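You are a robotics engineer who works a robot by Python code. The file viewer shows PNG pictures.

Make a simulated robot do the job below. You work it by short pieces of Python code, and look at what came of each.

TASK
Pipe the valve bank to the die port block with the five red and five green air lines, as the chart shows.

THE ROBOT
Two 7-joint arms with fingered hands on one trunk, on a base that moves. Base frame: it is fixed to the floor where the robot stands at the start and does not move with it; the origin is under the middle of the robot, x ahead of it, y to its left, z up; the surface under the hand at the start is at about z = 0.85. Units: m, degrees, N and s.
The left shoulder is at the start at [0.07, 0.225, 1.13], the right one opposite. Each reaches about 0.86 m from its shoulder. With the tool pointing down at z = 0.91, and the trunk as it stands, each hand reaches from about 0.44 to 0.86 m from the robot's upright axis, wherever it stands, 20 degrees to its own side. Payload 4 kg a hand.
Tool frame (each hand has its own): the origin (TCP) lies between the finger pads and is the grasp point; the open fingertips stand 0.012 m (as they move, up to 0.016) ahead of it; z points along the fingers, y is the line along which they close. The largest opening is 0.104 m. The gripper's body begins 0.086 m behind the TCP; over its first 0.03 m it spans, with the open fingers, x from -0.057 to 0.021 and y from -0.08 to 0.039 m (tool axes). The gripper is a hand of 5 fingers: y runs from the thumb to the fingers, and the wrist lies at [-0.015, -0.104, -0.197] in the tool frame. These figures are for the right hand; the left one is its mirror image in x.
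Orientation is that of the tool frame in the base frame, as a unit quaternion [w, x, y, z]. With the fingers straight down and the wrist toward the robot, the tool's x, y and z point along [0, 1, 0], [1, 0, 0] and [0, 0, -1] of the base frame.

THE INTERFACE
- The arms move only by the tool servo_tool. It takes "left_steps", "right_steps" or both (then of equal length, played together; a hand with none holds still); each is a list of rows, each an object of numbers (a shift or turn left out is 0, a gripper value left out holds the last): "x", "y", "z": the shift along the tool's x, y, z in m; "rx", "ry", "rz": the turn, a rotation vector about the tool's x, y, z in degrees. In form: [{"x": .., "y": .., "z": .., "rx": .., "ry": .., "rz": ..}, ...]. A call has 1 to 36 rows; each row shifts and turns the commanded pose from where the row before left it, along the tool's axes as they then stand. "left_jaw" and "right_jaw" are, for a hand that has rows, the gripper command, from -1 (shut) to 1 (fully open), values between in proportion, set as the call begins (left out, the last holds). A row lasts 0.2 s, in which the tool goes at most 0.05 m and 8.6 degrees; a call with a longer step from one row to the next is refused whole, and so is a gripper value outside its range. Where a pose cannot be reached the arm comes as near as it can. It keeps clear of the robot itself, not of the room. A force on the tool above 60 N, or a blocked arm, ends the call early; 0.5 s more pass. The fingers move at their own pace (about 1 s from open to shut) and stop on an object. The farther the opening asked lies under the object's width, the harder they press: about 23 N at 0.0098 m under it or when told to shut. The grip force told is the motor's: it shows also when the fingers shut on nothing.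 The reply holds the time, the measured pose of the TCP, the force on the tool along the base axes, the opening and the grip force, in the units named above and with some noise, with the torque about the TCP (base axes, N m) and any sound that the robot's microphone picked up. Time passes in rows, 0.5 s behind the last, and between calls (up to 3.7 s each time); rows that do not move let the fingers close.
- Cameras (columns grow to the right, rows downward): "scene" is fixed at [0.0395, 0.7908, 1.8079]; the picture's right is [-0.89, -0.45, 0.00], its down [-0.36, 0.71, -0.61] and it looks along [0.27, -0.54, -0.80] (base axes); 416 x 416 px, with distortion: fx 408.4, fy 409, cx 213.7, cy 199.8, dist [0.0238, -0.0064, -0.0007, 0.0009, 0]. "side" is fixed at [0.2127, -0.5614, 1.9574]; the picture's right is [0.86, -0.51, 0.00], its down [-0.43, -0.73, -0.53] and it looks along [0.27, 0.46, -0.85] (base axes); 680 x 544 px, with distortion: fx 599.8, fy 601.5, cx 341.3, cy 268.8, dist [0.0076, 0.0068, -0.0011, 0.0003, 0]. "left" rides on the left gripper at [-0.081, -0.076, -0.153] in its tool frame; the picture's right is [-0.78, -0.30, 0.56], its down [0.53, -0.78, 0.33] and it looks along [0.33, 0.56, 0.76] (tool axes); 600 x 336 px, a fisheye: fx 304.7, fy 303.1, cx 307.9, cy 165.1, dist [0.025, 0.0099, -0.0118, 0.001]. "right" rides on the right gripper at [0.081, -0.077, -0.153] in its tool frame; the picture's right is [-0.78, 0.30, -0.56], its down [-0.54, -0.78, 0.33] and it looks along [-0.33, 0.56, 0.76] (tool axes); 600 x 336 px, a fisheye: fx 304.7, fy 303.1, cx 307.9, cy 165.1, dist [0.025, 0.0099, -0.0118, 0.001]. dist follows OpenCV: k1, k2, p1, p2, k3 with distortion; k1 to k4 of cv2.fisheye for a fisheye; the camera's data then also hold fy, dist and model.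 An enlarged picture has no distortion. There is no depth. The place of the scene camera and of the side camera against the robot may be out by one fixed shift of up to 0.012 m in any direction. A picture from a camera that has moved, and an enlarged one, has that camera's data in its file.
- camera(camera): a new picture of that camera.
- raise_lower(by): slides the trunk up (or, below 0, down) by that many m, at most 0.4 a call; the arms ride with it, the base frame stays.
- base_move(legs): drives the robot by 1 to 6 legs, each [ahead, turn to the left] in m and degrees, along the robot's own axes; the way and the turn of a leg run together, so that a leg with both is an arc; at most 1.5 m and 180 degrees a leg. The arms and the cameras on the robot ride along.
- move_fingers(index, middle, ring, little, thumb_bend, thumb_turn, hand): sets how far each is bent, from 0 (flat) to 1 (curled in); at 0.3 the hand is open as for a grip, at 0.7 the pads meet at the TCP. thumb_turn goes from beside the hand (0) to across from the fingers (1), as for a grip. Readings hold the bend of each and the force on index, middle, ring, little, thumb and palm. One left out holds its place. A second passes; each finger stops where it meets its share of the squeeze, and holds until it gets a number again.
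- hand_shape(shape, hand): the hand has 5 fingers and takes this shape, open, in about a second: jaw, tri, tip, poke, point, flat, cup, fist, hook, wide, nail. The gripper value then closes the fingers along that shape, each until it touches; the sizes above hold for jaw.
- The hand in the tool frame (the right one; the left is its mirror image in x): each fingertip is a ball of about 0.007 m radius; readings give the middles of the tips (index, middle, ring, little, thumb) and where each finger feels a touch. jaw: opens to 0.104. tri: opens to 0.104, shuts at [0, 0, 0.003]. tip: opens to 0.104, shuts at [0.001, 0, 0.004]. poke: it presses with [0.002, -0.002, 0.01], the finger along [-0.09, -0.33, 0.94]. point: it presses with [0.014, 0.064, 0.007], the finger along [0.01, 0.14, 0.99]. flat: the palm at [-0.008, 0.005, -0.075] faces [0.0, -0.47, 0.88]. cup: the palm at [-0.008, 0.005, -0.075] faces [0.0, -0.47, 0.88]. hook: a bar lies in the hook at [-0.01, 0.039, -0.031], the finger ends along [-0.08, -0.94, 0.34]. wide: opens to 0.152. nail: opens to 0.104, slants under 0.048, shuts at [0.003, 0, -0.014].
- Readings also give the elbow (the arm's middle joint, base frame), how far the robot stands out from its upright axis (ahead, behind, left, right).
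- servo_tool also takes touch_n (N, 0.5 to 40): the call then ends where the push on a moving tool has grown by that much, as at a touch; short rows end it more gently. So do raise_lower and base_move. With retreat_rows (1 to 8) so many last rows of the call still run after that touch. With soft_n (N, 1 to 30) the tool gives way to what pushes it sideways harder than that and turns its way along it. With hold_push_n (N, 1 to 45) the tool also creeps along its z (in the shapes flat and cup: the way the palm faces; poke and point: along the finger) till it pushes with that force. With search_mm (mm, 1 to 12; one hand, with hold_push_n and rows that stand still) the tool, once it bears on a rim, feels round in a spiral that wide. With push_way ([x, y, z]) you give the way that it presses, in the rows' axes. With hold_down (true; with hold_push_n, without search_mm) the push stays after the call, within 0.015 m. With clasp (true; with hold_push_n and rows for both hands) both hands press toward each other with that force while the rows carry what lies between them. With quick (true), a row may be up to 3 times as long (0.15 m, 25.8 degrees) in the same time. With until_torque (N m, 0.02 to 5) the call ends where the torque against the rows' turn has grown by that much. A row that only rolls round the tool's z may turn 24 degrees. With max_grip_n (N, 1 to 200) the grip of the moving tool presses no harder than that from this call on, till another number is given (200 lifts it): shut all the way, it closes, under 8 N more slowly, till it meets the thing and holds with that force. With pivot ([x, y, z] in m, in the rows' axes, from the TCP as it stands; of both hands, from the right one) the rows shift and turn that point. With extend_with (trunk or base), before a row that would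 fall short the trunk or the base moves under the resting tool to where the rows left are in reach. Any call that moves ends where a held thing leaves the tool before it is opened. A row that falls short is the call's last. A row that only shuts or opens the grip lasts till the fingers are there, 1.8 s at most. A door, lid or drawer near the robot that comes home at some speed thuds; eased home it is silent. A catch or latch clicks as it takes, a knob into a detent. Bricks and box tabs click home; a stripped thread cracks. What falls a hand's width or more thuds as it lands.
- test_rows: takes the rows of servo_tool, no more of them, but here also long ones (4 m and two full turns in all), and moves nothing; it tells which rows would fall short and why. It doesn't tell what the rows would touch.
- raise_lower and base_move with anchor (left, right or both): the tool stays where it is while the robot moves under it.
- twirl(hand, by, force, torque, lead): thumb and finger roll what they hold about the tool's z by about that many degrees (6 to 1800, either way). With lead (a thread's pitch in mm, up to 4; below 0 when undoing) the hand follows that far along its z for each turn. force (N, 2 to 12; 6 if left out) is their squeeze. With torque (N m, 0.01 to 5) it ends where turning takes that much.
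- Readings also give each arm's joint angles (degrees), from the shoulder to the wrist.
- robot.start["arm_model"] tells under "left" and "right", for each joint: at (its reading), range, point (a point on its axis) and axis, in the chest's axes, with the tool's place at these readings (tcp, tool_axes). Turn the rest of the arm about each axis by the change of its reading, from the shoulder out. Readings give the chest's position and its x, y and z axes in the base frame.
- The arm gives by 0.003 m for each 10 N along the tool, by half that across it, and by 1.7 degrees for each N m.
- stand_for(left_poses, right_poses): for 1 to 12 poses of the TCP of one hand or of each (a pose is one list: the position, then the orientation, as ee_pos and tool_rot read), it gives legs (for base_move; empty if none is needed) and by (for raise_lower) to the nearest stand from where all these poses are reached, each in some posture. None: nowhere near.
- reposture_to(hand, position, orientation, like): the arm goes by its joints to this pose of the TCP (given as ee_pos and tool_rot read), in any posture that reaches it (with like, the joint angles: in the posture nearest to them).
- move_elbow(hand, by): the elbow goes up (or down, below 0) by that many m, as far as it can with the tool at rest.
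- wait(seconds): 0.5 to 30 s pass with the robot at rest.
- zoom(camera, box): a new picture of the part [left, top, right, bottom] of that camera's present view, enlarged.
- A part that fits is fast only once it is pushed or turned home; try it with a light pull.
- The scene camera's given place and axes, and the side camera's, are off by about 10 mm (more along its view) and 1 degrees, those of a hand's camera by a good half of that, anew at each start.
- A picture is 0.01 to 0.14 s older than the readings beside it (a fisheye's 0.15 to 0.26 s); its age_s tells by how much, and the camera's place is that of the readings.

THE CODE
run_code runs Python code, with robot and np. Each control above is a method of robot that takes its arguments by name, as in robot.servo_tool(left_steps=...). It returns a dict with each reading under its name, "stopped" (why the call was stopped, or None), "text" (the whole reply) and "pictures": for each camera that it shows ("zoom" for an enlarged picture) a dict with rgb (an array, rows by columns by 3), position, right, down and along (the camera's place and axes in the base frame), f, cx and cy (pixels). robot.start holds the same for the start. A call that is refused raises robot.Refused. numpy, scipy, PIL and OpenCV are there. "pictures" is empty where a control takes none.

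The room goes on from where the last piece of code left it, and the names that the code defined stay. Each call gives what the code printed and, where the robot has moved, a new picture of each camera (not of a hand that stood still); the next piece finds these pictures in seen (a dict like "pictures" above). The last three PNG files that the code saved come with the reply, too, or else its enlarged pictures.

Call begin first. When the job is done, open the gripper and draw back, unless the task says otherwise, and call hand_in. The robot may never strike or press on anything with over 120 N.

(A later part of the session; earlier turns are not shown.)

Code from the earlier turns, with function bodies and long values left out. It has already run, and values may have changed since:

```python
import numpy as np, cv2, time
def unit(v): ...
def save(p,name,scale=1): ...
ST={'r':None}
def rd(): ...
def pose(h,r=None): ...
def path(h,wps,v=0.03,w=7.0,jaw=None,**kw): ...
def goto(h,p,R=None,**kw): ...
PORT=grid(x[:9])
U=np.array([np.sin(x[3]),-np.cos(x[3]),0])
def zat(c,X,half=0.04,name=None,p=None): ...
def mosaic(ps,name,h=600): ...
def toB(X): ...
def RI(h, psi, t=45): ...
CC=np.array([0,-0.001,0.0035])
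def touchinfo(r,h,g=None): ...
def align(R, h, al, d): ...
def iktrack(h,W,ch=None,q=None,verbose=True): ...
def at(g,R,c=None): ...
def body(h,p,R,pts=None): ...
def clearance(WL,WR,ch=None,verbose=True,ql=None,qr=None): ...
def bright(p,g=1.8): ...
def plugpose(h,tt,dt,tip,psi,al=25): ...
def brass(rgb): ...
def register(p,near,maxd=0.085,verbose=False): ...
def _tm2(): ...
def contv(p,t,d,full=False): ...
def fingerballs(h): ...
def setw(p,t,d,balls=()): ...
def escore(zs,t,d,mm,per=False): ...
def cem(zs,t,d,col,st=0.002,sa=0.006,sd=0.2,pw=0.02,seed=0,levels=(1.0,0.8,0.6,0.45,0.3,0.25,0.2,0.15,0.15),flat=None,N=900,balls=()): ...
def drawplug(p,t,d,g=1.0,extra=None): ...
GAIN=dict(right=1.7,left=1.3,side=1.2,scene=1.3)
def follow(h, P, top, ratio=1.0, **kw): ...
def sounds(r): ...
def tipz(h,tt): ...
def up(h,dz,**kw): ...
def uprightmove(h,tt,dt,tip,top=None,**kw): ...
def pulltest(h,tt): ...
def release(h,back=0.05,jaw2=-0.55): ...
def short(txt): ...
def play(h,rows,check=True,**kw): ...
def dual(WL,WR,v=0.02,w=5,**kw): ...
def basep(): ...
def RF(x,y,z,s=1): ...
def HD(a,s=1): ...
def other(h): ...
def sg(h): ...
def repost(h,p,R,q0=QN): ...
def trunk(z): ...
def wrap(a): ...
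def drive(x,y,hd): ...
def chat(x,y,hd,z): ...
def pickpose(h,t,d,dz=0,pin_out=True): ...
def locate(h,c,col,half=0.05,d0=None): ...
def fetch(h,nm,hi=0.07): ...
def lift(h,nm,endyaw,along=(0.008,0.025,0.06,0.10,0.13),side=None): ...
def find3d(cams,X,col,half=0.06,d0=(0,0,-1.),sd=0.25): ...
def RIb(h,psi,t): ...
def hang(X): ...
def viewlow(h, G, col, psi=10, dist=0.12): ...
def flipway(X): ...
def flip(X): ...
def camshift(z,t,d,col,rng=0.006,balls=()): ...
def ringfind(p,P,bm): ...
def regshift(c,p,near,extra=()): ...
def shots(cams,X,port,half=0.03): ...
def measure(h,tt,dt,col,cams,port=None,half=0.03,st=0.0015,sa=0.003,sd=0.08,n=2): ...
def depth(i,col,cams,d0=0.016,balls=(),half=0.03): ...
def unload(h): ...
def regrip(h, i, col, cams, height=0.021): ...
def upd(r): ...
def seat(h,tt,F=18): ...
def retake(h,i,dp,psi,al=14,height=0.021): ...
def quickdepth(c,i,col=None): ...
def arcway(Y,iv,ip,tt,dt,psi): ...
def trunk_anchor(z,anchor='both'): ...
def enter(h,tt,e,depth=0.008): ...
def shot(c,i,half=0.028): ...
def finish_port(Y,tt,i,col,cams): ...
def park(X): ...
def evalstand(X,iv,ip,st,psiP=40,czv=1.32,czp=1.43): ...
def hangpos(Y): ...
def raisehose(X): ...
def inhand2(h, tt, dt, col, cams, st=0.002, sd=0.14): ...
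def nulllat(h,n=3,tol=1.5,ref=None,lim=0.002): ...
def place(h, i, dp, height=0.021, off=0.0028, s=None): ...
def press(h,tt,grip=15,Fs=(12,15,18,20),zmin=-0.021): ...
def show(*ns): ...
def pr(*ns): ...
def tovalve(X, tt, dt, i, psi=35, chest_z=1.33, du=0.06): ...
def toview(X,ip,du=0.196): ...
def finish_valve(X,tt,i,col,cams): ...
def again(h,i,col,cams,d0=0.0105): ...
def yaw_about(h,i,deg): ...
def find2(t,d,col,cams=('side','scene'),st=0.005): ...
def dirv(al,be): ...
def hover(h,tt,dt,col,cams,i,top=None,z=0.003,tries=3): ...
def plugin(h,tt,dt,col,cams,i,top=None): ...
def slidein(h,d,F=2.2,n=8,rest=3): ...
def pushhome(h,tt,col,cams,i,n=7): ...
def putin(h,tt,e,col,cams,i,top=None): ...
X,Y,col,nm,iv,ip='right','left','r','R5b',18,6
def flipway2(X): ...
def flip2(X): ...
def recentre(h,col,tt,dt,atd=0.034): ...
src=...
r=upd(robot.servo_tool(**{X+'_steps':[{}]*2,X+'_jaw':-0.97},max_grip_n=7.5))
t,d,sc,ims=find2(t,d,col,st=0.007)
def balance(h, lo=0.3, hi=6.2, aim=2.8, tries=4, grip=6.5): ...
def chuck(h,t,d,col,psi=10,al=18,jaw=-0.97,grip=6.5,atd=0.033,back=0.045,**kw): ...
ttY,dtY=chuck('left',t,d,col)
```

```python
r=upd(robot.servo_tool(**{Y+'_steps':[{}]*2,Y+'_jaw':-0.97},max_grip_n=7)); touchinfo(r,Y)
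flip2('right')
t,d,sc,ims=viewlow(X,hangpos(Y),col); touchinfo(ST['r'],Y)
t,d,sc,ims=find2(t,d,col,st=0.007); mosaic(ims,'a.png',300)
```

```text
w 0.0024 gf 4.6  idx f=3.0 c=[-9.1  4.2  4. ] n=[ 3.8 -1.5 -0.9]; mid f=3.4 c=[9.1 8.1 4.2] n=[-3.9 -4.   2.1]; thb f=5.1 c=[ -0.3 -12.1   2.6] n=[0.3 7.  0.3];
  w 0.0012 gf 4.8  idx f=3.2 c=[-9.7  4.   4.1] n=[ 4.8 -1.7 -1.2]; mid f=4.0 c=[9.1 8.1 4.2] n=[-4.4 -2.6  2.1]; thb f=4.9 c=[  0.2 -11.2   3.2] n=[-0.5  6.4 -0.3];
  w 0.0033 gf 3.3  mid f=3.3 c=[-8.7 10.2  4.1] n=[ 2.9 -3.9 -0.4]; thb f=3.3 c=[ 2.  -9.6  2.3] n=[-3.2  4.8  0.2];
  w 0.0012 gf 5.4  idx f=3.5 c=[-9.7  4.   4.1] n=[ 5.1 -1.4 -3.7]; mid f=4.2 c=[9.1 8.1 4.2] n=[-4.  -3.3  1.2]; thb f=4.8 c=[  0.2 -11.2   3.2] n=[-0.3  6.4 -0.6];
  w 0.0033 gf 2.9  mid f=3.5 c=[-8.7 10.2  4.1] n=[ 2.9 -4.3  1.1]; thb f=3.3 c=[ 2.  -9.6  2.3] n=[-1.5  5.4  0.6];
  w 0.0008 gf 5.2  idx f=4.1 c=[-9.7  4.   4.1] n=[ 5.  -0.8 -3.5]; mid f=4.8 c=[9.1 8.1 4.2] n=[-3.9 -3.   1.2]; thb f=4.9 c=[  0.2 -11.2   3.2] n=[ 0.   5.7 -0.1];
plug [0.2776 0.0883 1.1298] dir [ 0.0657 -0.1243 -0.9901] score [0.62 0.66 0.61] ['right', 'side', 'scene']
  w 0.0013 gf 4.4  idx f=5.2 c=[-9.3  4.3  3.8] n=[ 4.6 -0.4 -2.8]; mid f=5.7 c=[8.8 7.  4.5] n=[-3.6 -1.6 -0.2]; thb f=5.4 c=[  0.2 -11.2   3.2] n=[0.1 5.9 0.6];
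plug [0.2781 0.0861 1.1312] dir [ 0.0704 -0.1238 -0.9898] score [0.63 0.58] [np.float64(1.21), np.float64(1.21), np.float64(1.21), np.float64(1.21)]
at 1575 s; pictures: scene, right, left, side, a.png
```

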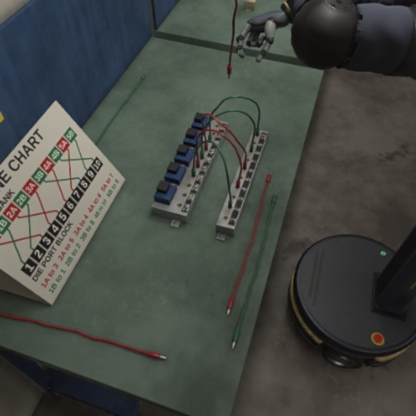

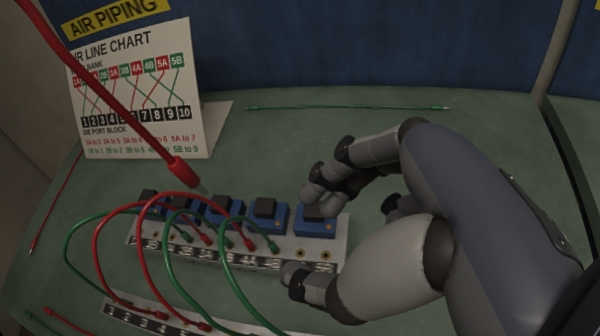

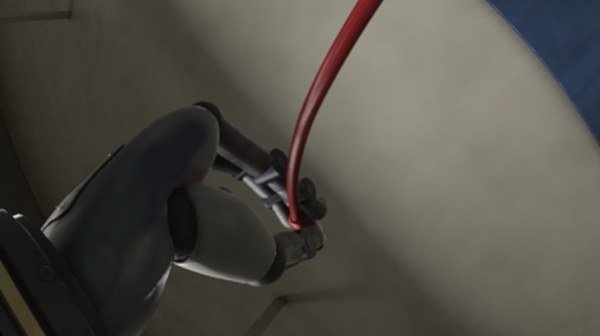

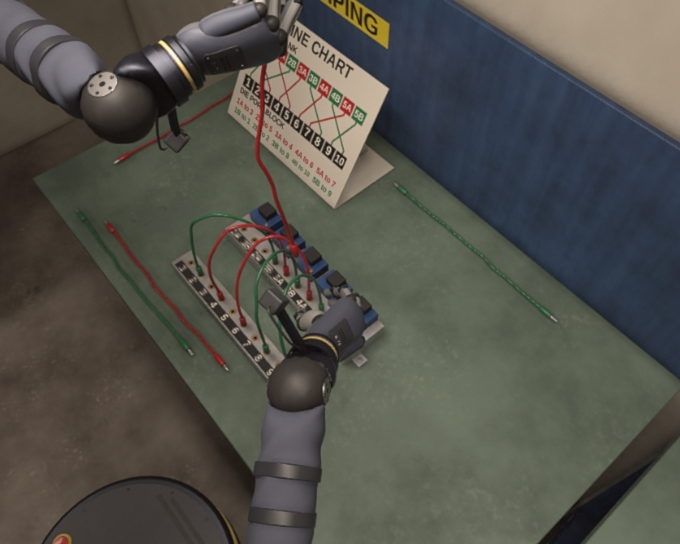

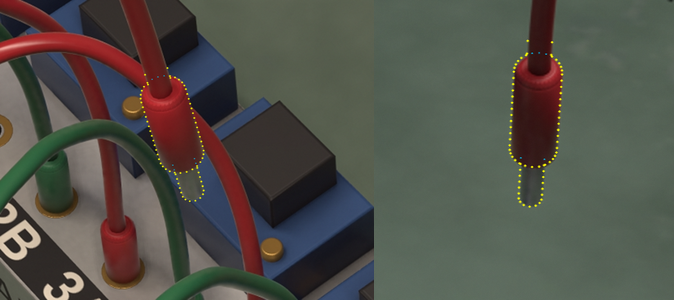

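```python
ttX,dtX=chuck(X,t,d,col,lo=-3)
ttX,dtX,sc,ims=inhand2(X,ttX,dtX,col,[X,'scene']); mosaic(ims,'b.png',300)
tovalve(X,ttX,dtX,iv,psi=36,chest_z=1.32,du=0.13)
ttX,dtX,sc,ims=measure(X,ttX,dtX,col,[X,'scene'],PORT[iv],st=.002,n=3); mosaic(ims,'a.png',380)
```

```text
own-camera shift [-4.  -1.2 -0.1] [0.61] move [-4.5 -0.8 -0.9]
  w 0.0 gf 3.2  idx f=0.6 c=[8.6 3.3 3.6] n=[-3.  -0.7 -4.6]; mid f=3.2 c=[-8.6  8.8  5.4] n=[ 3.8 -2.1  3. ]; thb f=5.1 c=[  0.7 -10.6   3.7] n=[-0.2  5.8  1.6];
  balance 5.5 [0.6, 3.2] 5.1
  reg right [19, 18] [-0.4 -0.5  0.2]
inhand tip [-6.1  2.4 36. ] alpha -11.6 beta 4.4 [0.61 0.59]
  w 0.0 gf 4.3  idx f=3.2 c=[9.1 1.5 3.6] n=[-1.7  1.3  0.7]; mid f=5.3 c=[-8.2  6.6  4.7] n=[ 4.1 -2.2  3.2]; thb f=6.1 c=[  1.4 -10.3   3.8] n=[-0.4  6.6 -0.7];
  w 0.0002 gf 4.7  idx f=0.8 c=[-8.7  0.5  3.4] n=[ 2.5  0.3 -0.3]; mid f=4.5 c=[8.3 9.2 4.4] n=[-3.8 -4.   2.9]; thb f=5.8 c=[ -1.  -10.2   3.2] n=[ 0.5  5.2 -0.3];
None pos [0.4798, -0.0851, 0.9527] q [-0.087, 0.848, 0.518, 0.066] F [0.3, 0.6, -0.3] w 0.0 gf 4.3 J [48.9, 7.4, -54.1, 72.9, 10.5, -85.9, 87.6] elb [0.1997, -0.3477, 1.1139]
  reg right [18] [0.6 0.1 0.1]
inhand tip [ 0.6  4.8 37.1] alpha -1.1 beta 5.0 [0.68 0.51]
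  tip-port u,v,z mm [-2.94  5.64 25.97] tilt u,v deg [-8.1  6.7]
at 1597 s; pictures: scene, right, left, side, chuck.png, b.png, a.png
```

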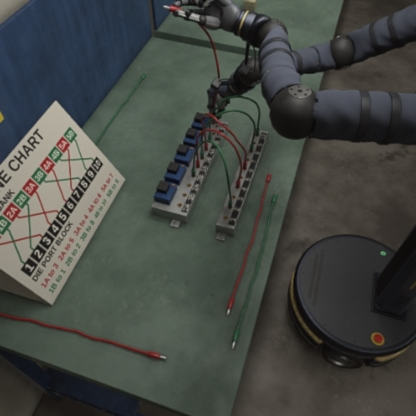

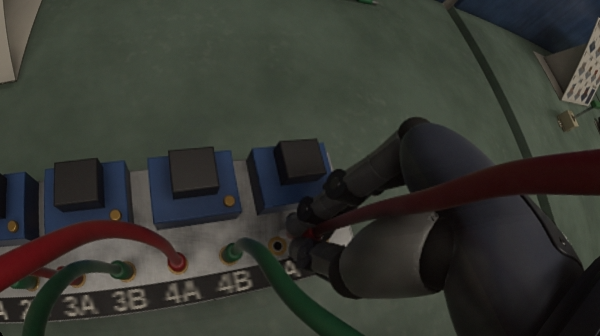

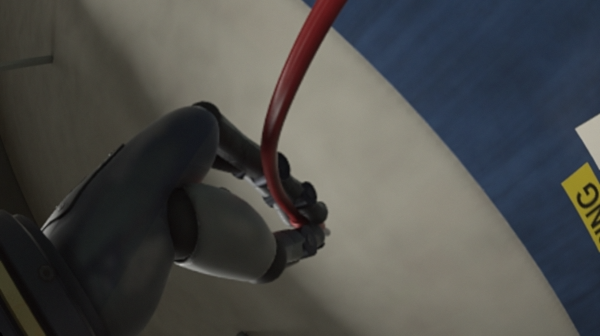

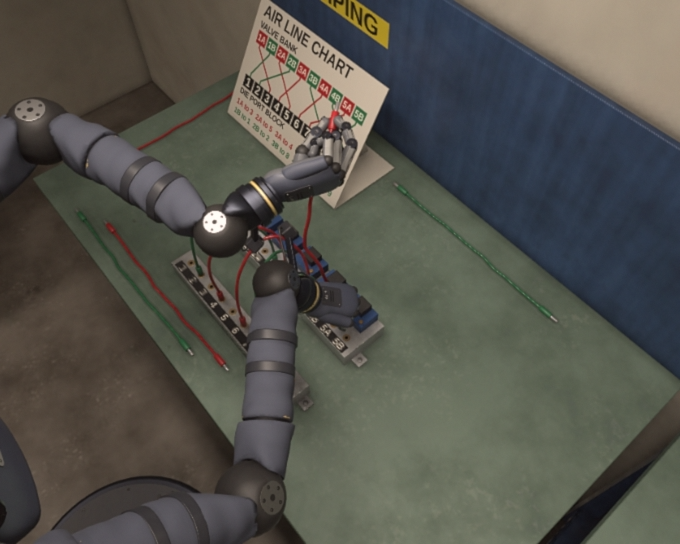

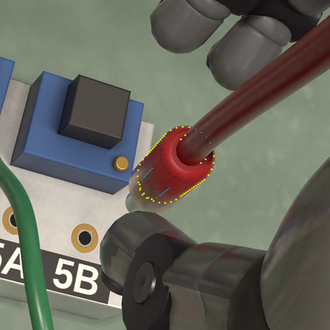

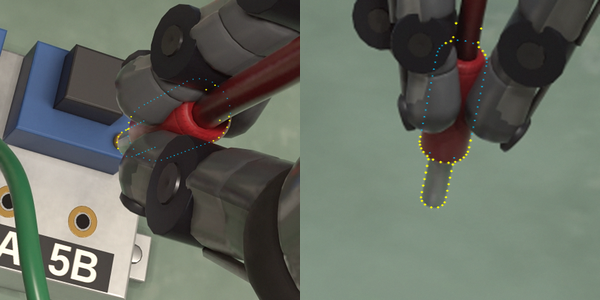

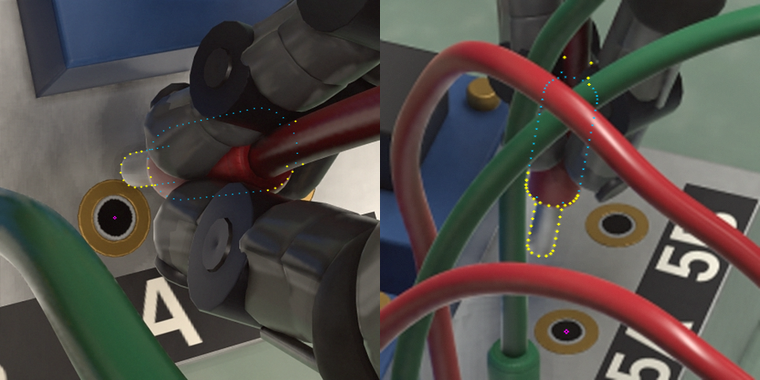

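```python
ttX,dtX,e,sc,ims=hover(X,ttX,dtX,col,[X,'scene'],iv,top=np.zeros(3),z=0.022,tries=2); mosaic(ims,'b.png',330); touchinfo(ST['r'],X)
ttX,dtX,e,sc,ims=hover(X,ttX,dtX,col,[X,'scene'],iv,top=np.zeros(3)); mosaic(ims+[shot(X,iv,0.014)],'a.png',380); touchinfo(ST['r'],X); touchinfo(ST['r'],Y)
```

```text
reg right [18] [ 1.1 -1.2  0.6]
inhand tip [-0.5  2.5 36. ] alpha -1.9 beta 0.5 [0.42 0.34]
  tip-port u,v,z mm [-2.3  -2.88 23.56] tilt u,v deg [-2.2 -4.2]
  reg right [] [0. 0. 0.]
inhand tip [-0.4  4.3 36.2] alpha -0.9 beta 4.8 [0.54 0.28]
  tip-port u,v,z mm [ 0.88  1.97 20.74] tilt u,v deg [1.8 4.2]
  w 0.0 gf 4.9  idx f=3.1 c=[9.1 1.5 3.6] n=[-2.7  1.4 -0.3]; mid f=5.2 c=[-8.2  6.6  4.7] n=[ 3.8 -1.4  3.3]; thb f=6.2 c=[  1.4 -10.3   3.8] n=[-0.7  7.  -0.9];
  reg right [18] [ 0.9 -0.7  0.4]
inhand tip [ 0.7  5.5 36.2] alpha -1.2 beta 5.0 [0.61 0.22]
  tip-port u,v,z mm [1.22 1.56 3.2 ] tilt u,v deg [0.5 0.4]
  reg right [18] [ 0.4 -1.   0.5]
inhand tip [-0.4  4.  37.7] alpha -1.4 beta 4.5 [0.55 0.28]
  tip-port u,v,z mm [-0.79 -0.76  2.23] tilt u,v deg [-0.3 -0.8]
  w 0.0 gf 4.3  idx f=3.4 c=[9.1 1.5 3.6] n=[-1.6  1.5  1.3]; mid f=5.1 c=[-8.2  6.6  4.7] n=[ 4.2 -1.2  4.7]; thb f=6.1 c=[  1.4 -10.3   3.8] n=[-0.5  5.8 -0.2];
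  w 0.0002 gf 4.5  idx f=0.8 c=[-8.7  0.5  3.4] n=[ 1.7  1.6 -2.6]; mid f=4.7 c=[8.3 9.2 4.4] n=[-4.3 -3.2  1.8]; thb f=5.6 c=[ -1.  -10.2   3.2] n=[-0.5  6.2 -0.9];
at 1605 s; pictures: scene, right, left, side, b.png, a.png
```

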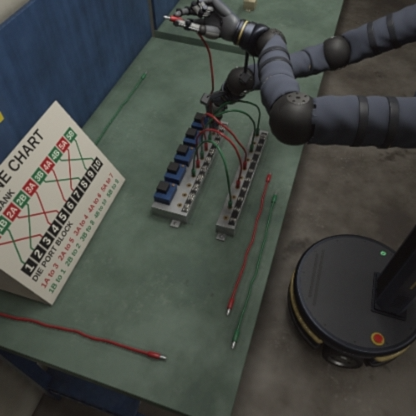

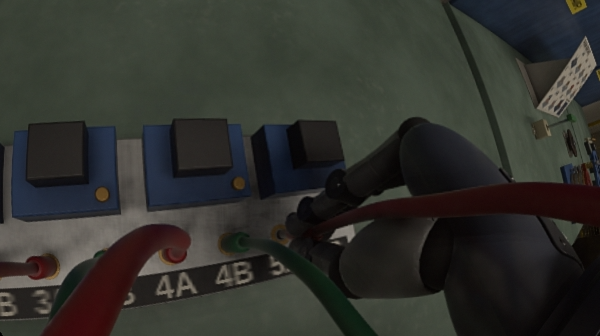

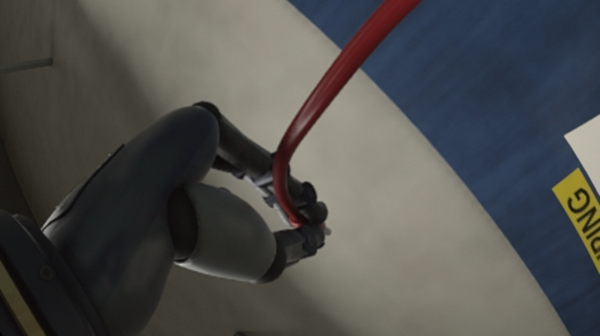

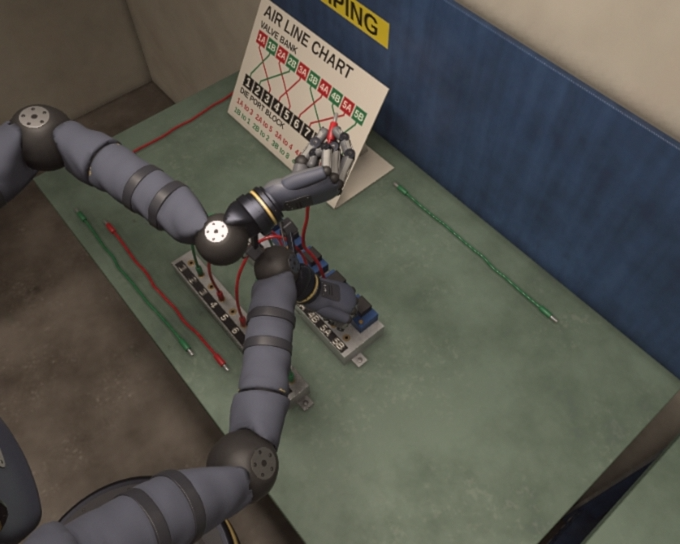

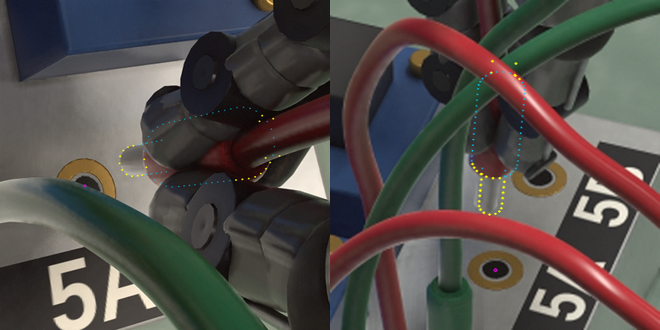

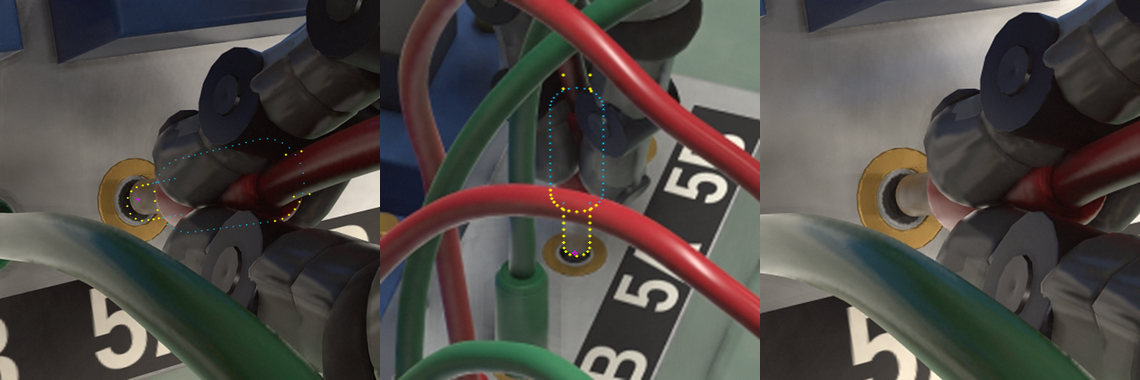

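```python
e[:2]*=0.3
ok=enter(X,ttX,e); rd(); mosaic([shot(c,iv,0.018) for c in(X,'scene')],'b.png',380)
if ok:
    p,R=pose(X); r=upd(robot.servo_tool(**{X+'_steps':[{}]*8},hold_push_n=6.5,push_way=(R.T@[0,0,-1.]).tolist())); print('tip z',tipz(X,ttX),r[X+'_ft_force'],r[X+'_torque']); touchinfo(r,X); rd()
    mosaic([shot(c,iv,0.022) for c in(X,'scene')],'a.png',380)
```

```text
enter: tip z -8.1 [0.4, 0.5, 4.5]
  w 0.0 gf 6.5  idx f=4.0 c=[9.1 1.5 3.6] n=[-2.2  2.8  2.8]; mid f=5.5 c=[-9.2  6.4  3.3] n=[ 4.4 -2.3  3.3]; thb f=8.1 c=[  1.4 -10.    4.3] n=[-0.1  7.3 -1.2];
tip z -0.012666615378458368 [-0.5, 0.9, 5.7] [0.03, -0.01, 0.04]
  w 0.0 gf 6.4  idx f=4.2 c=[9.1 1.5 3.6] n=[-2.   2.5  3.1]; mid f=6.2 c=[-9.2  6.4  3.3] n=[ 4.  -3.2  3. ]; thb f=8.3 c=[  1.4 -10.    4.3] n=[-0.2  6.5 -1.4];
at 1613 s; pictures: scene, right, side, b.png, a.png
```

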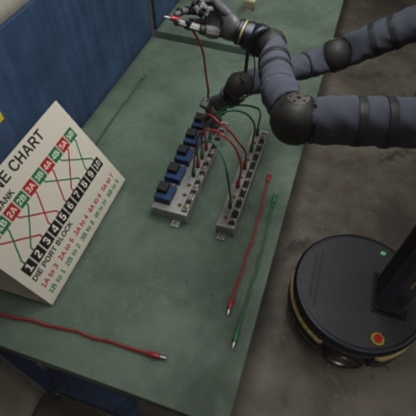

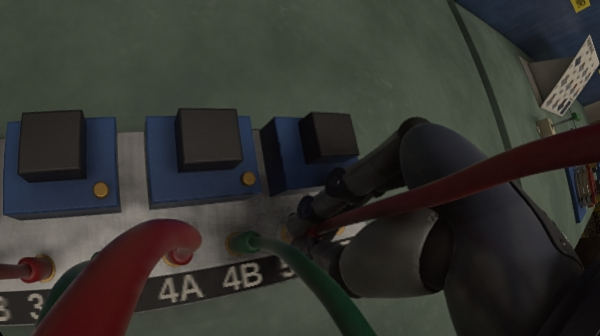

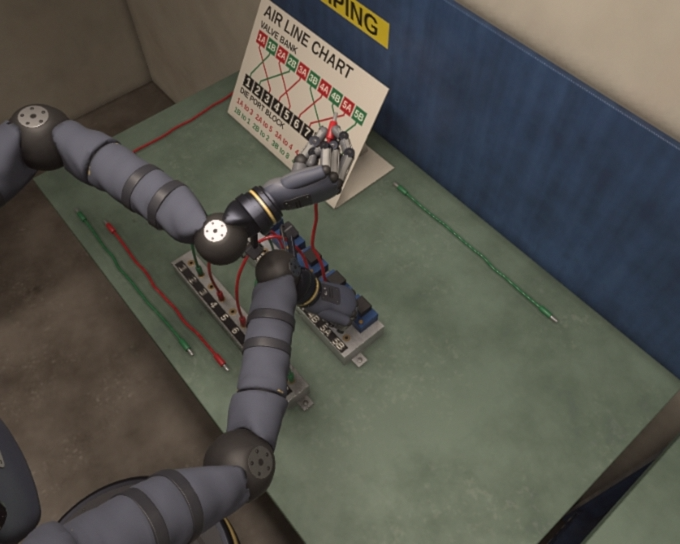

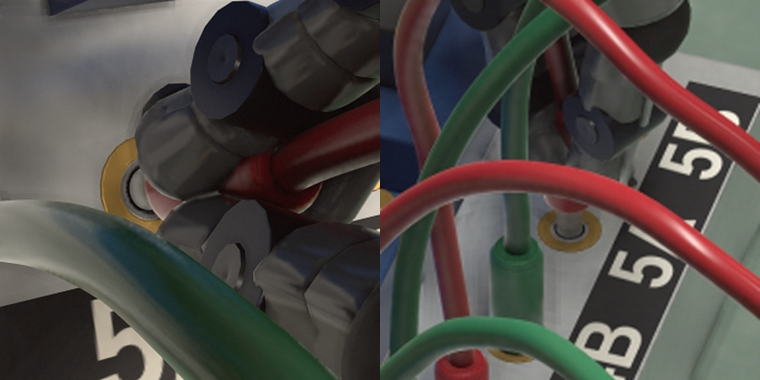

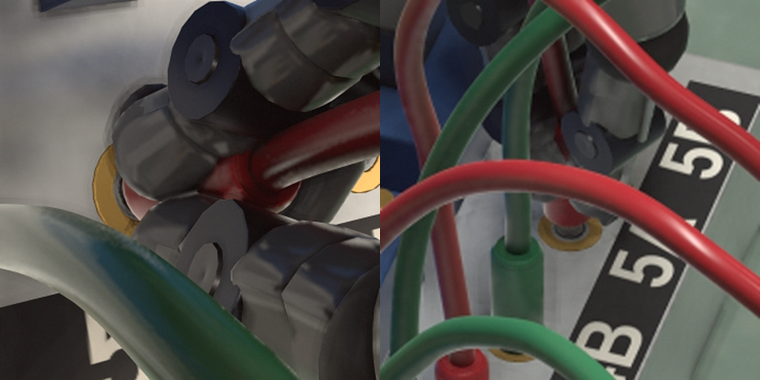

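```python
open('lib35.py','w').write('''
def regrip2(h,i,col,cams,psi=None,al=14,off=0.0027):
    unload(h); r=upd(robot.servo_tool(**{h+'_steps':[{}]*4,h+'_jaw':-0.76})); touchinfo(r,h); up(h,0.005,rest=1)
    if psi is not None:
        p,R=pose(h); R1=RI(h,psi,al); path(h,[(p+R@CC-R1@CC,R1)],v=0.004,w=3); touchinfo(ST['r'],h)
    rd(); rd()
    dp,A=depth(i,col,cams,d0=0.0095,balls=fingerballs(h)); mosaic(A,'b.png',300)
    assert 0.005<dp<0.0175,'depth?'
    tt=place(h,i,float(np.clip(dp,0.009,0.012)),height=0.022,off=off); ok=press(h,tt,grip=15); mosaic(A+[shot(cams[-1],i)],'b.png',300); print('torque',ST['r'][h+'_torque']); touchinfo(ST['r'],h)
    return ok,tt
def pushhome(h,tt,col,cams,i,n=8,psi=None):
    p,R=pose(h); r=upd(robot.servo_tool(**{h+'_steps':[{}]*n},hold_push_n=6.5,push_way=(R.T@[0,0,-1.]).tolist())); z=tipz(h,tt); print('first push tip z %.1f'%(z*1000),r[h+'_ft_force'])
    assert z<-0.008,'not deep enough'
    return regrip2(h,i,col,cams,psi)
'''); exec(open('lib35.py').read())
ok,ttX=regrip2(X,iv,col,[X,'scene'],psi=37); print(ok)
```

```text
w 0.0127 gf 0.0  idx f=0.6 c=[ 8.6 13.5  4. ] n=[ 3.3 13.2 -7. ];
  w 0.0128 gf 0.0 
  reg right [19] [-1.  -0.  -0.3]
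port 18 tip-port mm [  1.42   0.63 -10.64] tilt [2.7 1.1] [0.52 0.32]
place err [-0.2  0.4  0.4]
  w 0.0046 gf 10.2  idx f=3.2 c=[8.3 3.2 2.5] n=[-4.7 -1.1 -2. ]; mid f=8.8 c=[-8.5  6.7  4.1] n=[ 1.3 -3.4  0.7]; thb f=9.0 c=[  0.6 -13.4   1.7] n=[-1.8  5.7  0.2];
 push 12 lat [-0.5 -0.9] tip z -13.6 [-0.3, -1.6, 10.7] None [] [3.2, 13.1, 0.0, 0.1, 13.6, 0.1]
 push 15 lat [-0.6 -1.2] tip z -15.0 [-1.0, -1.5, 14.0] None [] [2.3, 14.5, 0.0, 0.1, 15.2, 0.0]
 push 18 lat [-1.  -0.9] tip z -19.5 [-2.5, -1.4, 12.4] None ['heard: snap'] [2.4, 14.8, 0.0, 0.0, 15.5, 0.1]
 seat tip z -19.7 -> -20.5 [-2.6, -1.3, 15.6] [2.6, 16.7, 0.0, 0.1, 16.3, 0.1]
snap [(1627.4, 'heard: snap')]
torque [-0.12, 0.03, -0.01]
  w 0.0058 gf 15.2  idx f=2.6 c=[7.  2.7 1.3] n=[-4.2 -1.  -0.8]; mid f=16.7 c=[-10.4   7.1   4.1] n=[ 3.4 -3.5  1.6]; thb f=16.3 c=[ -0.8 -10.4   2.2] n=[-2.9  3.2 -0.6];
True
at 1630 s; pictures: scene, right, side, b.png
```

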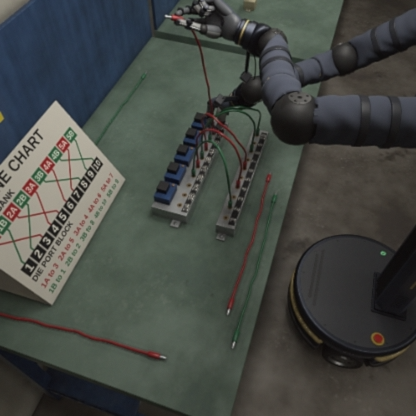

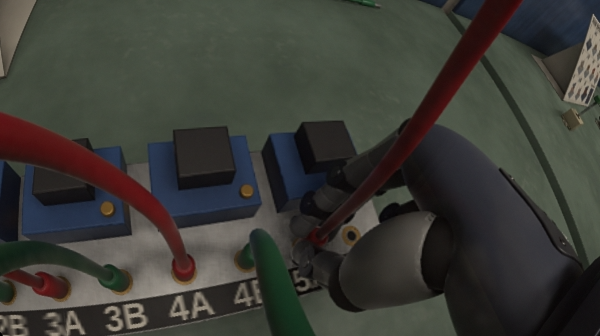

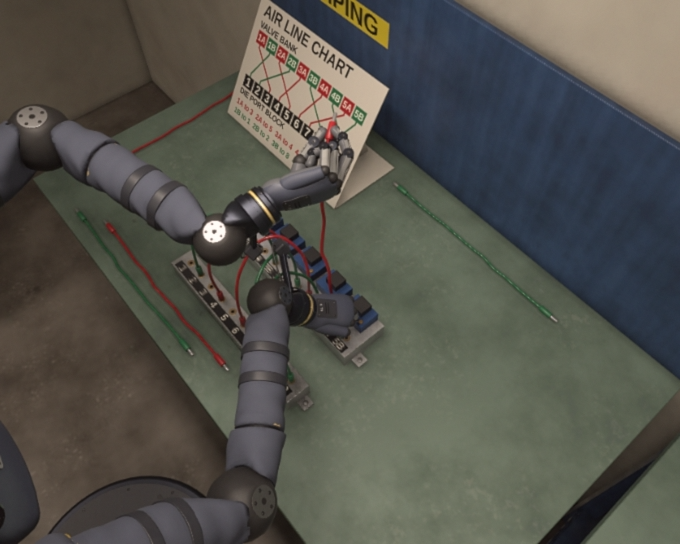

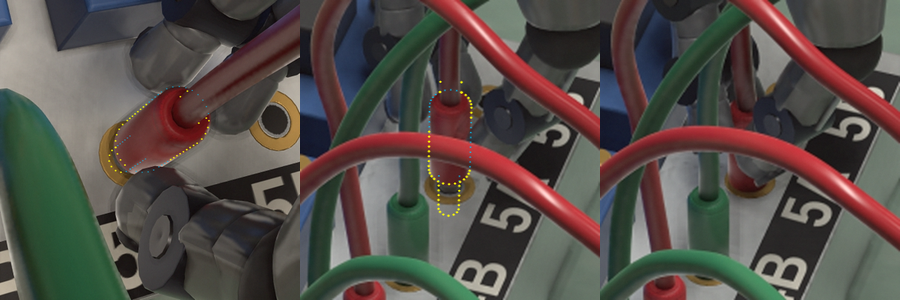

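```python
dp=finish_valve(X,ttX,iv,col,[X,'scene'])
r=toview(X,ip,0.20); show(r,X)
trunk_anchor(1.43); rd()
ttY,dtY,sc,ims=measure(Y,ttY,dtY,col,[Y,'side','scene'],None,st=0.0025,sd=0.2,n=3); mosaic(ims,'b.png',300); touchinfo(ST['r'],Y)
W=arcway(Y,iv,ip,ttY,dtY,45); iktrack(Y,W); print([np.round(toB(w[0]),3) for w in W],toB(pose(Y)[0]))
```

```text
pull: Fz -2.6 tip z -15.6 []
  w 0.0084 gf 0.1 
  w 0.0229 gf 0.1 
  w 0.0229 gf 0.0 
  reg right [19] [ 0.1 -0.7  0.1]
port 18 tip-port mm [  0.05   0.1  -15.99] tilt [ 0.  -0.6] [0.59 0.35]
  right off target by 3.7 mm 0.4 deg
None pos [0.3665, -0.2239, 0.9489] q [-0.191, 0.744, 0.596, 0.236] F [0.0, 0.5, -0.6] w 0.0229 gf 0.0 J [16.5, 47.5, -43.1, 117.5, 13.7, -53.7, 93.6] elb [0.0675, -0.5824, 1.0999]
trunk None 1.4284
inhand tip [ 4.3  2.2 36. ] alpha 5.1 beta -0.1 [0.34 0.71 0.68]
  w 0.0002 gf 4.9  idx f=3.8 c=[-8.5  2.3  3.9] n=[ 3.1  0.1 -1.8]; mid f=6.2 c=[8.3 9.2 4.4] n=[-4.  -3.8  1.7]; thb f=5.4 c=[ -1.  -10.2   3.2] n=[ 0.9  6.4 -0.3];
   l [ 77  13 -91  90  -1 -77  10] e 0.00 elb [0.17 0.18 1.35] wr [ 0.3  -0.1   1.33]
   l [ 68  19 -76 100  18 -89  24] e 0.00 elb [0.14 0.21 1.31] wr [ 0.28 -0.06  1.35]
   l [ 50  24 -64 114  22 -97  54] e 0.00 elb [0.08 0.23 1.24] wr [ 0.22 -0.03  1.33]
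   l [ 28  22 -63 114  -2 -98  92] e 0.00 elb [-0.    0.2   1.16] wr [ 0.16 -0.05  1.23]
   l [  28    9  -64   92   -9 -102  103] e 0.00 elb [0.01 0.14 1.14] wr [ 0.21 -0.11  1.16]
   l [ 31   7 -62  83  -7 -96 102] e 0.00 elb [0.03 0.13 1.15] wr [ 0.25 -0.1   1.15]
[array([0.257, 0.168, 1.266]), array([0.216, 0.09 , 1.193]), array([ 0.217, -0.009,  1.133]), array([ 0.217, -0.059,  1.033]), array([ 0.23 , -0.041,  0.963]), array([ 0.23 , -0.001,  0.951])] [0.225  0.2004 1.2977]
at 1656 s; pictures: scene, right, side, a.png, b.png
```

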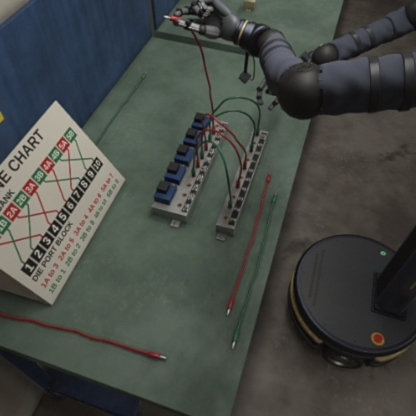

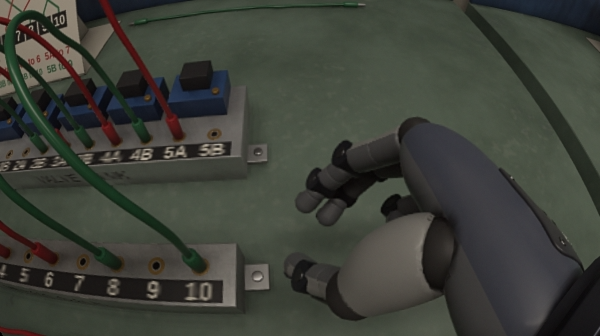

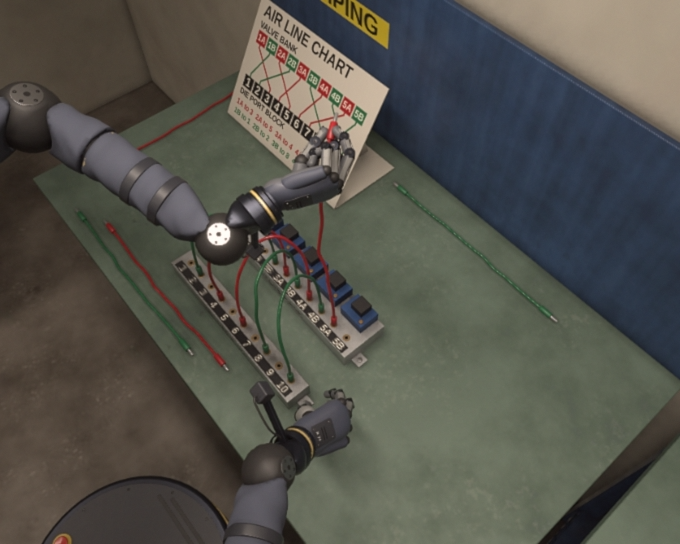

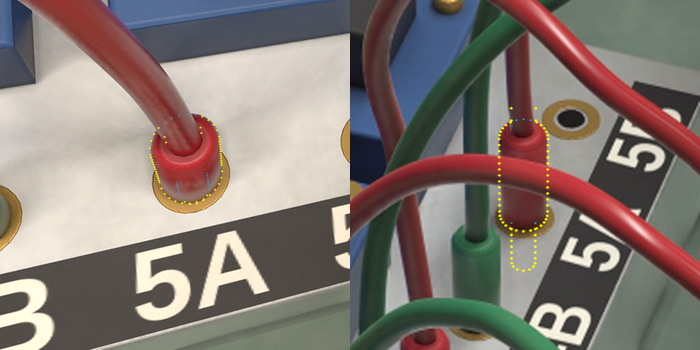

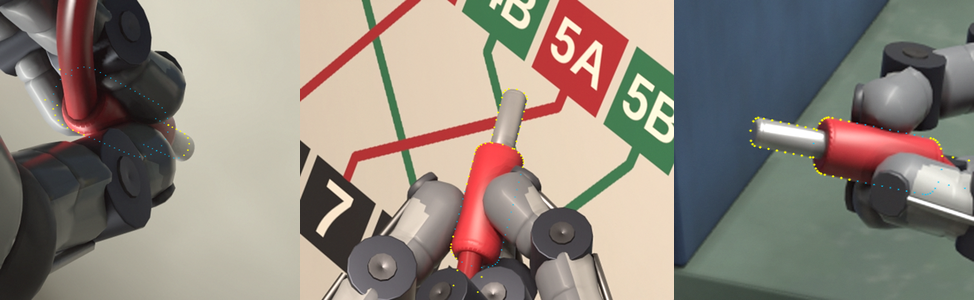

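```python
r=upd(robot.servo_tool(**{Y+'_steps':[{}]*3,Y+'_jaw':-1},max_grip_n=7.5)); touchinfo(r,Y)
W=arcway(Y,iv,ip,ttY,dtY,40); W[3]=(W[3][0]+0.015*U,W[3][1]); W[4]=(W[4][0]+0.006*U,W[4][1])
r=path(Y,W[:3],v=.015,w=4); touchinfo(r,Y); r=path(Y,W[3:5],v=.012,w=4); touchinfo(r,Y); r=path(Y,W[5:],v=.005,w=4); touchinfo(r,Y); rd(); rd(); show(ST['r'],Y)
ttY,dtY,sc,ims=measure(Y,ttY,dtY,col,[Y,X,'scene'],PORT[ip],st=.002,sd=.2,n=3); mosaic(ims,'a.png',380)
```

```text
w 0.0002 gf 5.1  idx f=3.9 c=[-8.5  2.3  3.9] n=[ 2.4 -0.8 -1.5]; mid f=6.1 c=[8.3 9.2 4.4] n=[-4.5 -3.4  1.3]; thb f=5.4 c=[ -1.  -10.2   3.2] n=[ 0.5  6.4 -0.4];
  w 0.0002 gf 5.1  idx f=5.2 c=[-8.5  2.3  3.9] n=[ 3.3 -0.1 -1.8]; mid f=7.4 c=[8.3 9.2 4.4] n=[-5.1 -3.1  2. ]; thb f=5.8 c=[ -1.  -10.2   3.2] n=[ 0.2  6.5 -0.5];
  w 0.0001 gf 4.8  idx f=4.6 c=[-8.5  2.3  3.9] n=[ 3.5 -0.6 -2.3]; mid f=6.4 c=[8.4 8.8 4.7] n=[-3.2 -2.5  0.5]; thb f=5.1 c=[ -1.  -10.2   3.2] n=[0.9 6.3 0.6];
  w 0.0001 gf 5.3  idx f=4.5 c=[-8.5  2.3  3.9] n=[ 3.9  0.  -2.5]; mid f=6.3 c=[8.4 8.8 4.7] n=[-3.3 -2.2  0.1]; thb f=4.9 c=[ -1.  -10.2   3.2] n=[ 0.8  6.1 -0.5];
None pos [0.3354, -0.0316, 0.9523] q [0.044, 0.347, 0.937, -0.016] F [-0.9, -0.4, -0.2] w 0.0001 gf 5.5 J [30.0, 8.4, -61.9, 84.8, -7.5, -92.7, 97.9] elb [0.0288, 0.1376, 1.1504]
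  reg left [6, 8] [-0.3 -1.9 -0.3]
  reg right [6, 8] [-0.  -1.1 -0.4]
inhand tip [ 1.6 -0.8 36.6] alpha 2.2 beta -0.2 [0.25 0.44 0.4 ]
  tip-port u,v,z mm [ 3.67  1.43 25.49] tilt u,v deg [2.6 2. ]
at 1672 s; pictures: scene, left, side, a.png
```

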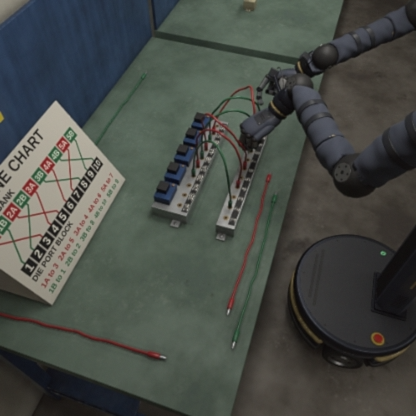

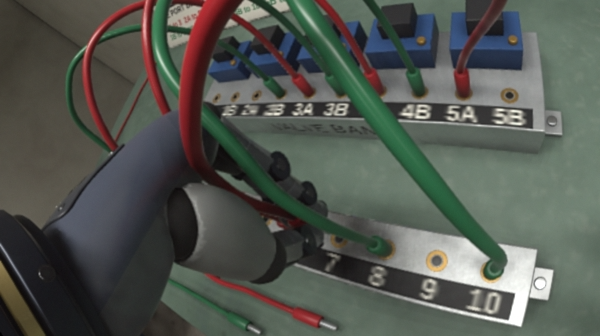

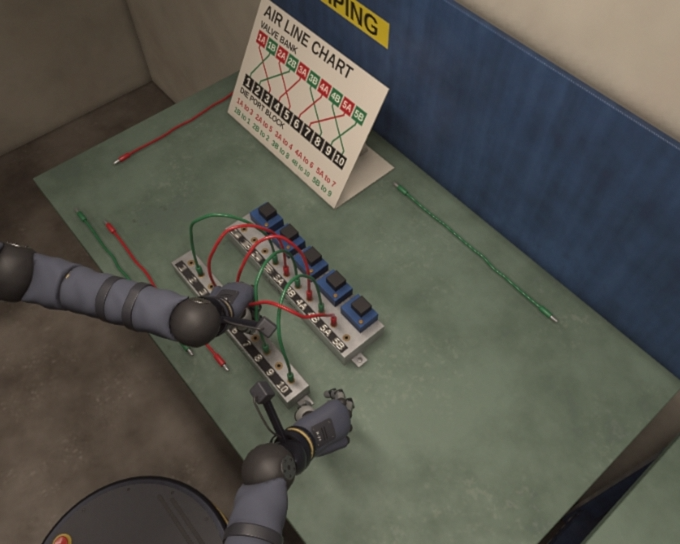

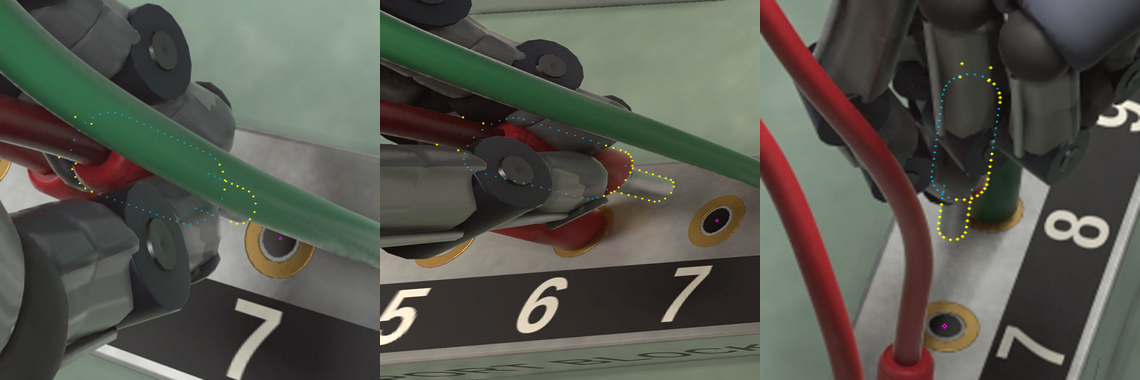

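```python
ttY,dtY,e,sc,ims=hover(Y,ttY,dtY,col,[X,'scene'],ip,z=0.015,tries=1); mosaic(ims,'b.png',300)
ttY,dtY,e,sc,ims=hover(Y,ttY,dtY,col,[X,'scene'],ip); mosaic(ims+[shot(Y,ip,0.025)],'a.png',380); touchinfo(ST['r'],Y); print(ST['r'][Y+'_mean force'])
```

```text
reg right [6, 8] [ 0.  -1.1 -0.3]
inhand tip [ 1.1  1.  36.7] alpha 0.6 beta 1.0 [0.45 0.51]
  tip-port u,v,z mm [ 0.06  1.23 15.13] tilt u,v deg [0.2 1.8]
  reg right [6, 8] [-0.  -1.  -0.6]
inhand tip [ 0.8  0.5 38. ] alpha 0.8 beta 0.2 [0.59 0.63]
  tip-port u,v,z mm [ 0.26 -0.43  3.1 ] tilt u,v deg [ 0.5 -0.7]
  w 0.0001 gf 5.1  idx f=3.5 c=[-8.5  2.3  3.9] n=[ 3.4  0.  -2.1]; mid f=5.8 c=[9.2 8.8 4.8] n=[-4.2 -2.6  0. ]; thb f=5.2 c=[-0.4 -9.8  3.1] n=[0.8 6.3 0.3];
[-0.24, 0.03, 0.43]
at 1678 s; pictures: scene, left, side, b.png, a.png
```

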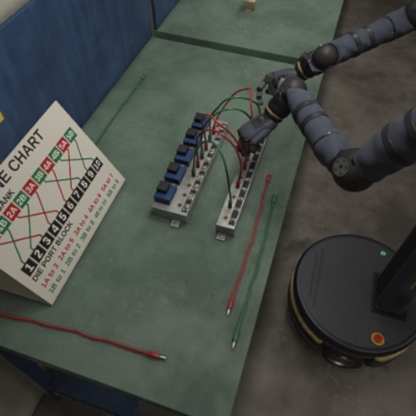

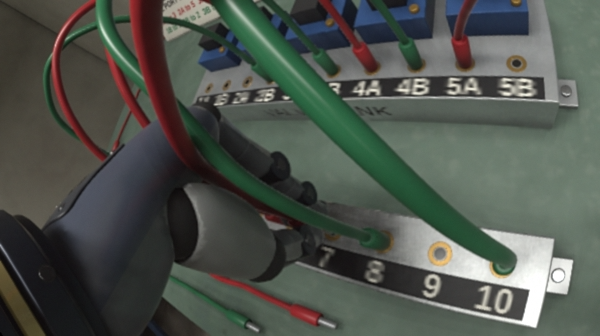

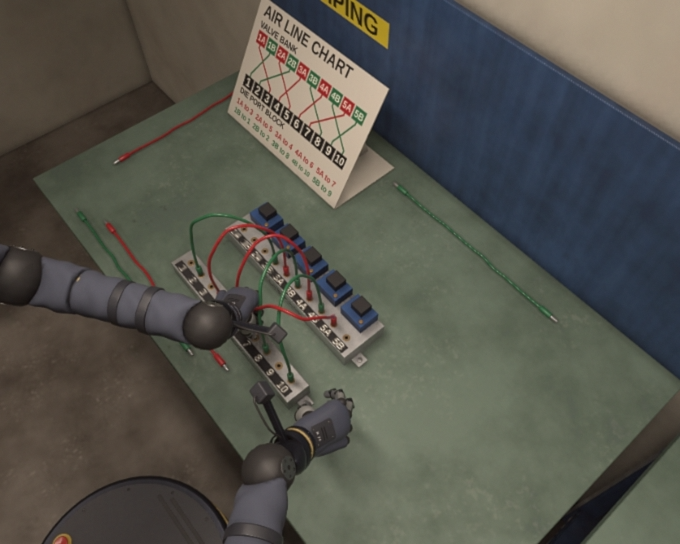

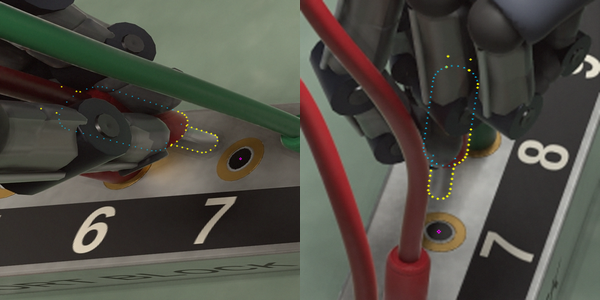

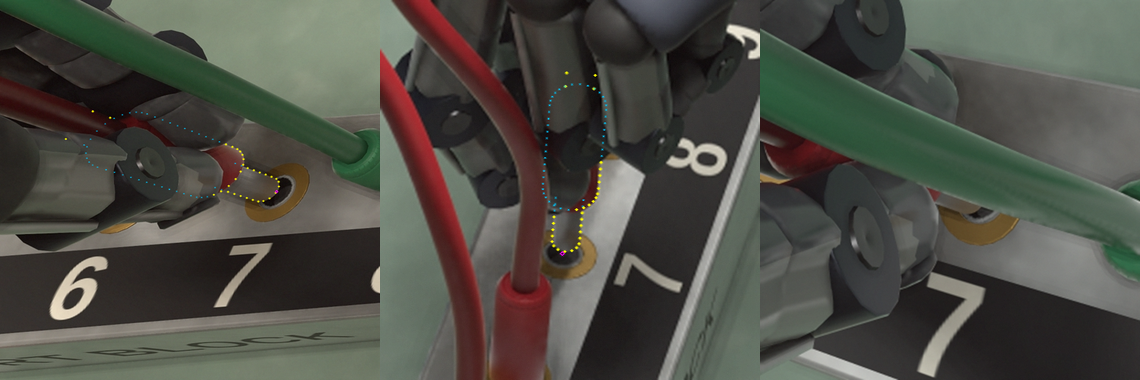

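```python
ok,ttY=putin(Y,ttY,e,col,['scene',X],ip); print(ok)
```

```text
STOP: stopped in row 13 (left hand): the force on the tool changed by as much as was asked; the commanded pose now l
enter: tip z -8.2 [-1.5, 0.1, -0.1]
  w 0.0001 gf 7.9  mid f=6.6 c=[10.1  9.   5.2] n=[-3.9 -3.3 -0.2]; thb f=7.4 c=[-1.2 -8.1  3.1] n=[ 1.6  4.8 -0.1];
first push tip z -7.8 [-2.9, 0.1, 7.7]
Traceback (most recent call last):
  File "code159", line 1, in <module>
    ok,ttY=putin(Y,ttY,e,col,['scene',X],ip); print(ok)
           ~~~~~^^^^^^^^^^^^^^^^^^^^^^^^^^^^
AssertionError: not deep enough
at 1683 s; pictures: scene, left, side
```

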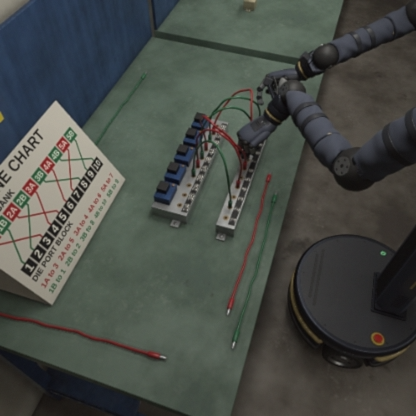

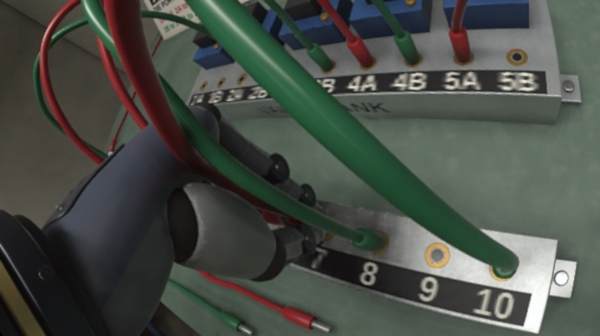

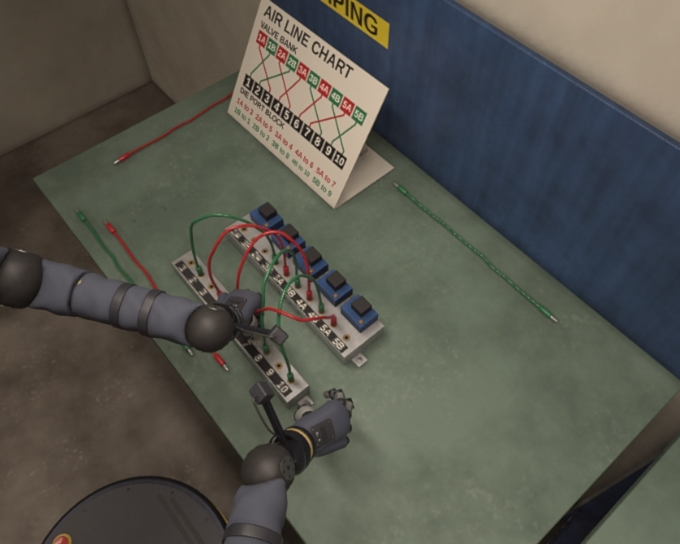

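```python
r=rd(); touchinfo(r,Y); print(r[Y+'_finger forces'],r[Y+'_mean force'],r[Y+'_torque'],tipz(Y,ttY))
p,R=pose(Y); print([np.round((toB(p+R@np.array(f))-toB(PORT[ip]))*1000,1) for f in r[Y+'_fingertips']])
mosaic([shot(X,ip,0.04),shot('scene',ip,0.045),shot('side',ip,0.05)],'a.png',450)
```

```text
w 0.0001 gf 7.4  mid f=7.9 c=[8.7 8.6 5. ] n=[-3.8 -2.3 -1. ]; thb f=8.5 c=[-0.9 -9.4  3. ] n=[1.1 6.8 0.5];
[0.0, 7.9, 0.0, 0.1, 8.5, 0.0] [-1.86, 0.68, 7.56] [0.07, 0.0, -0.01] -0.007795613964442061
[array([ 7. ,  6.3, 26.9]), array([-11.3,   2.8,  25. ]), array([-17.4, -16.9,  94.1]), array([-25.6, -25.8, 100.1]), array([ 7.5, -4.9, 27.4])]
at 1683 s; pictures: scene, side, a.png
```

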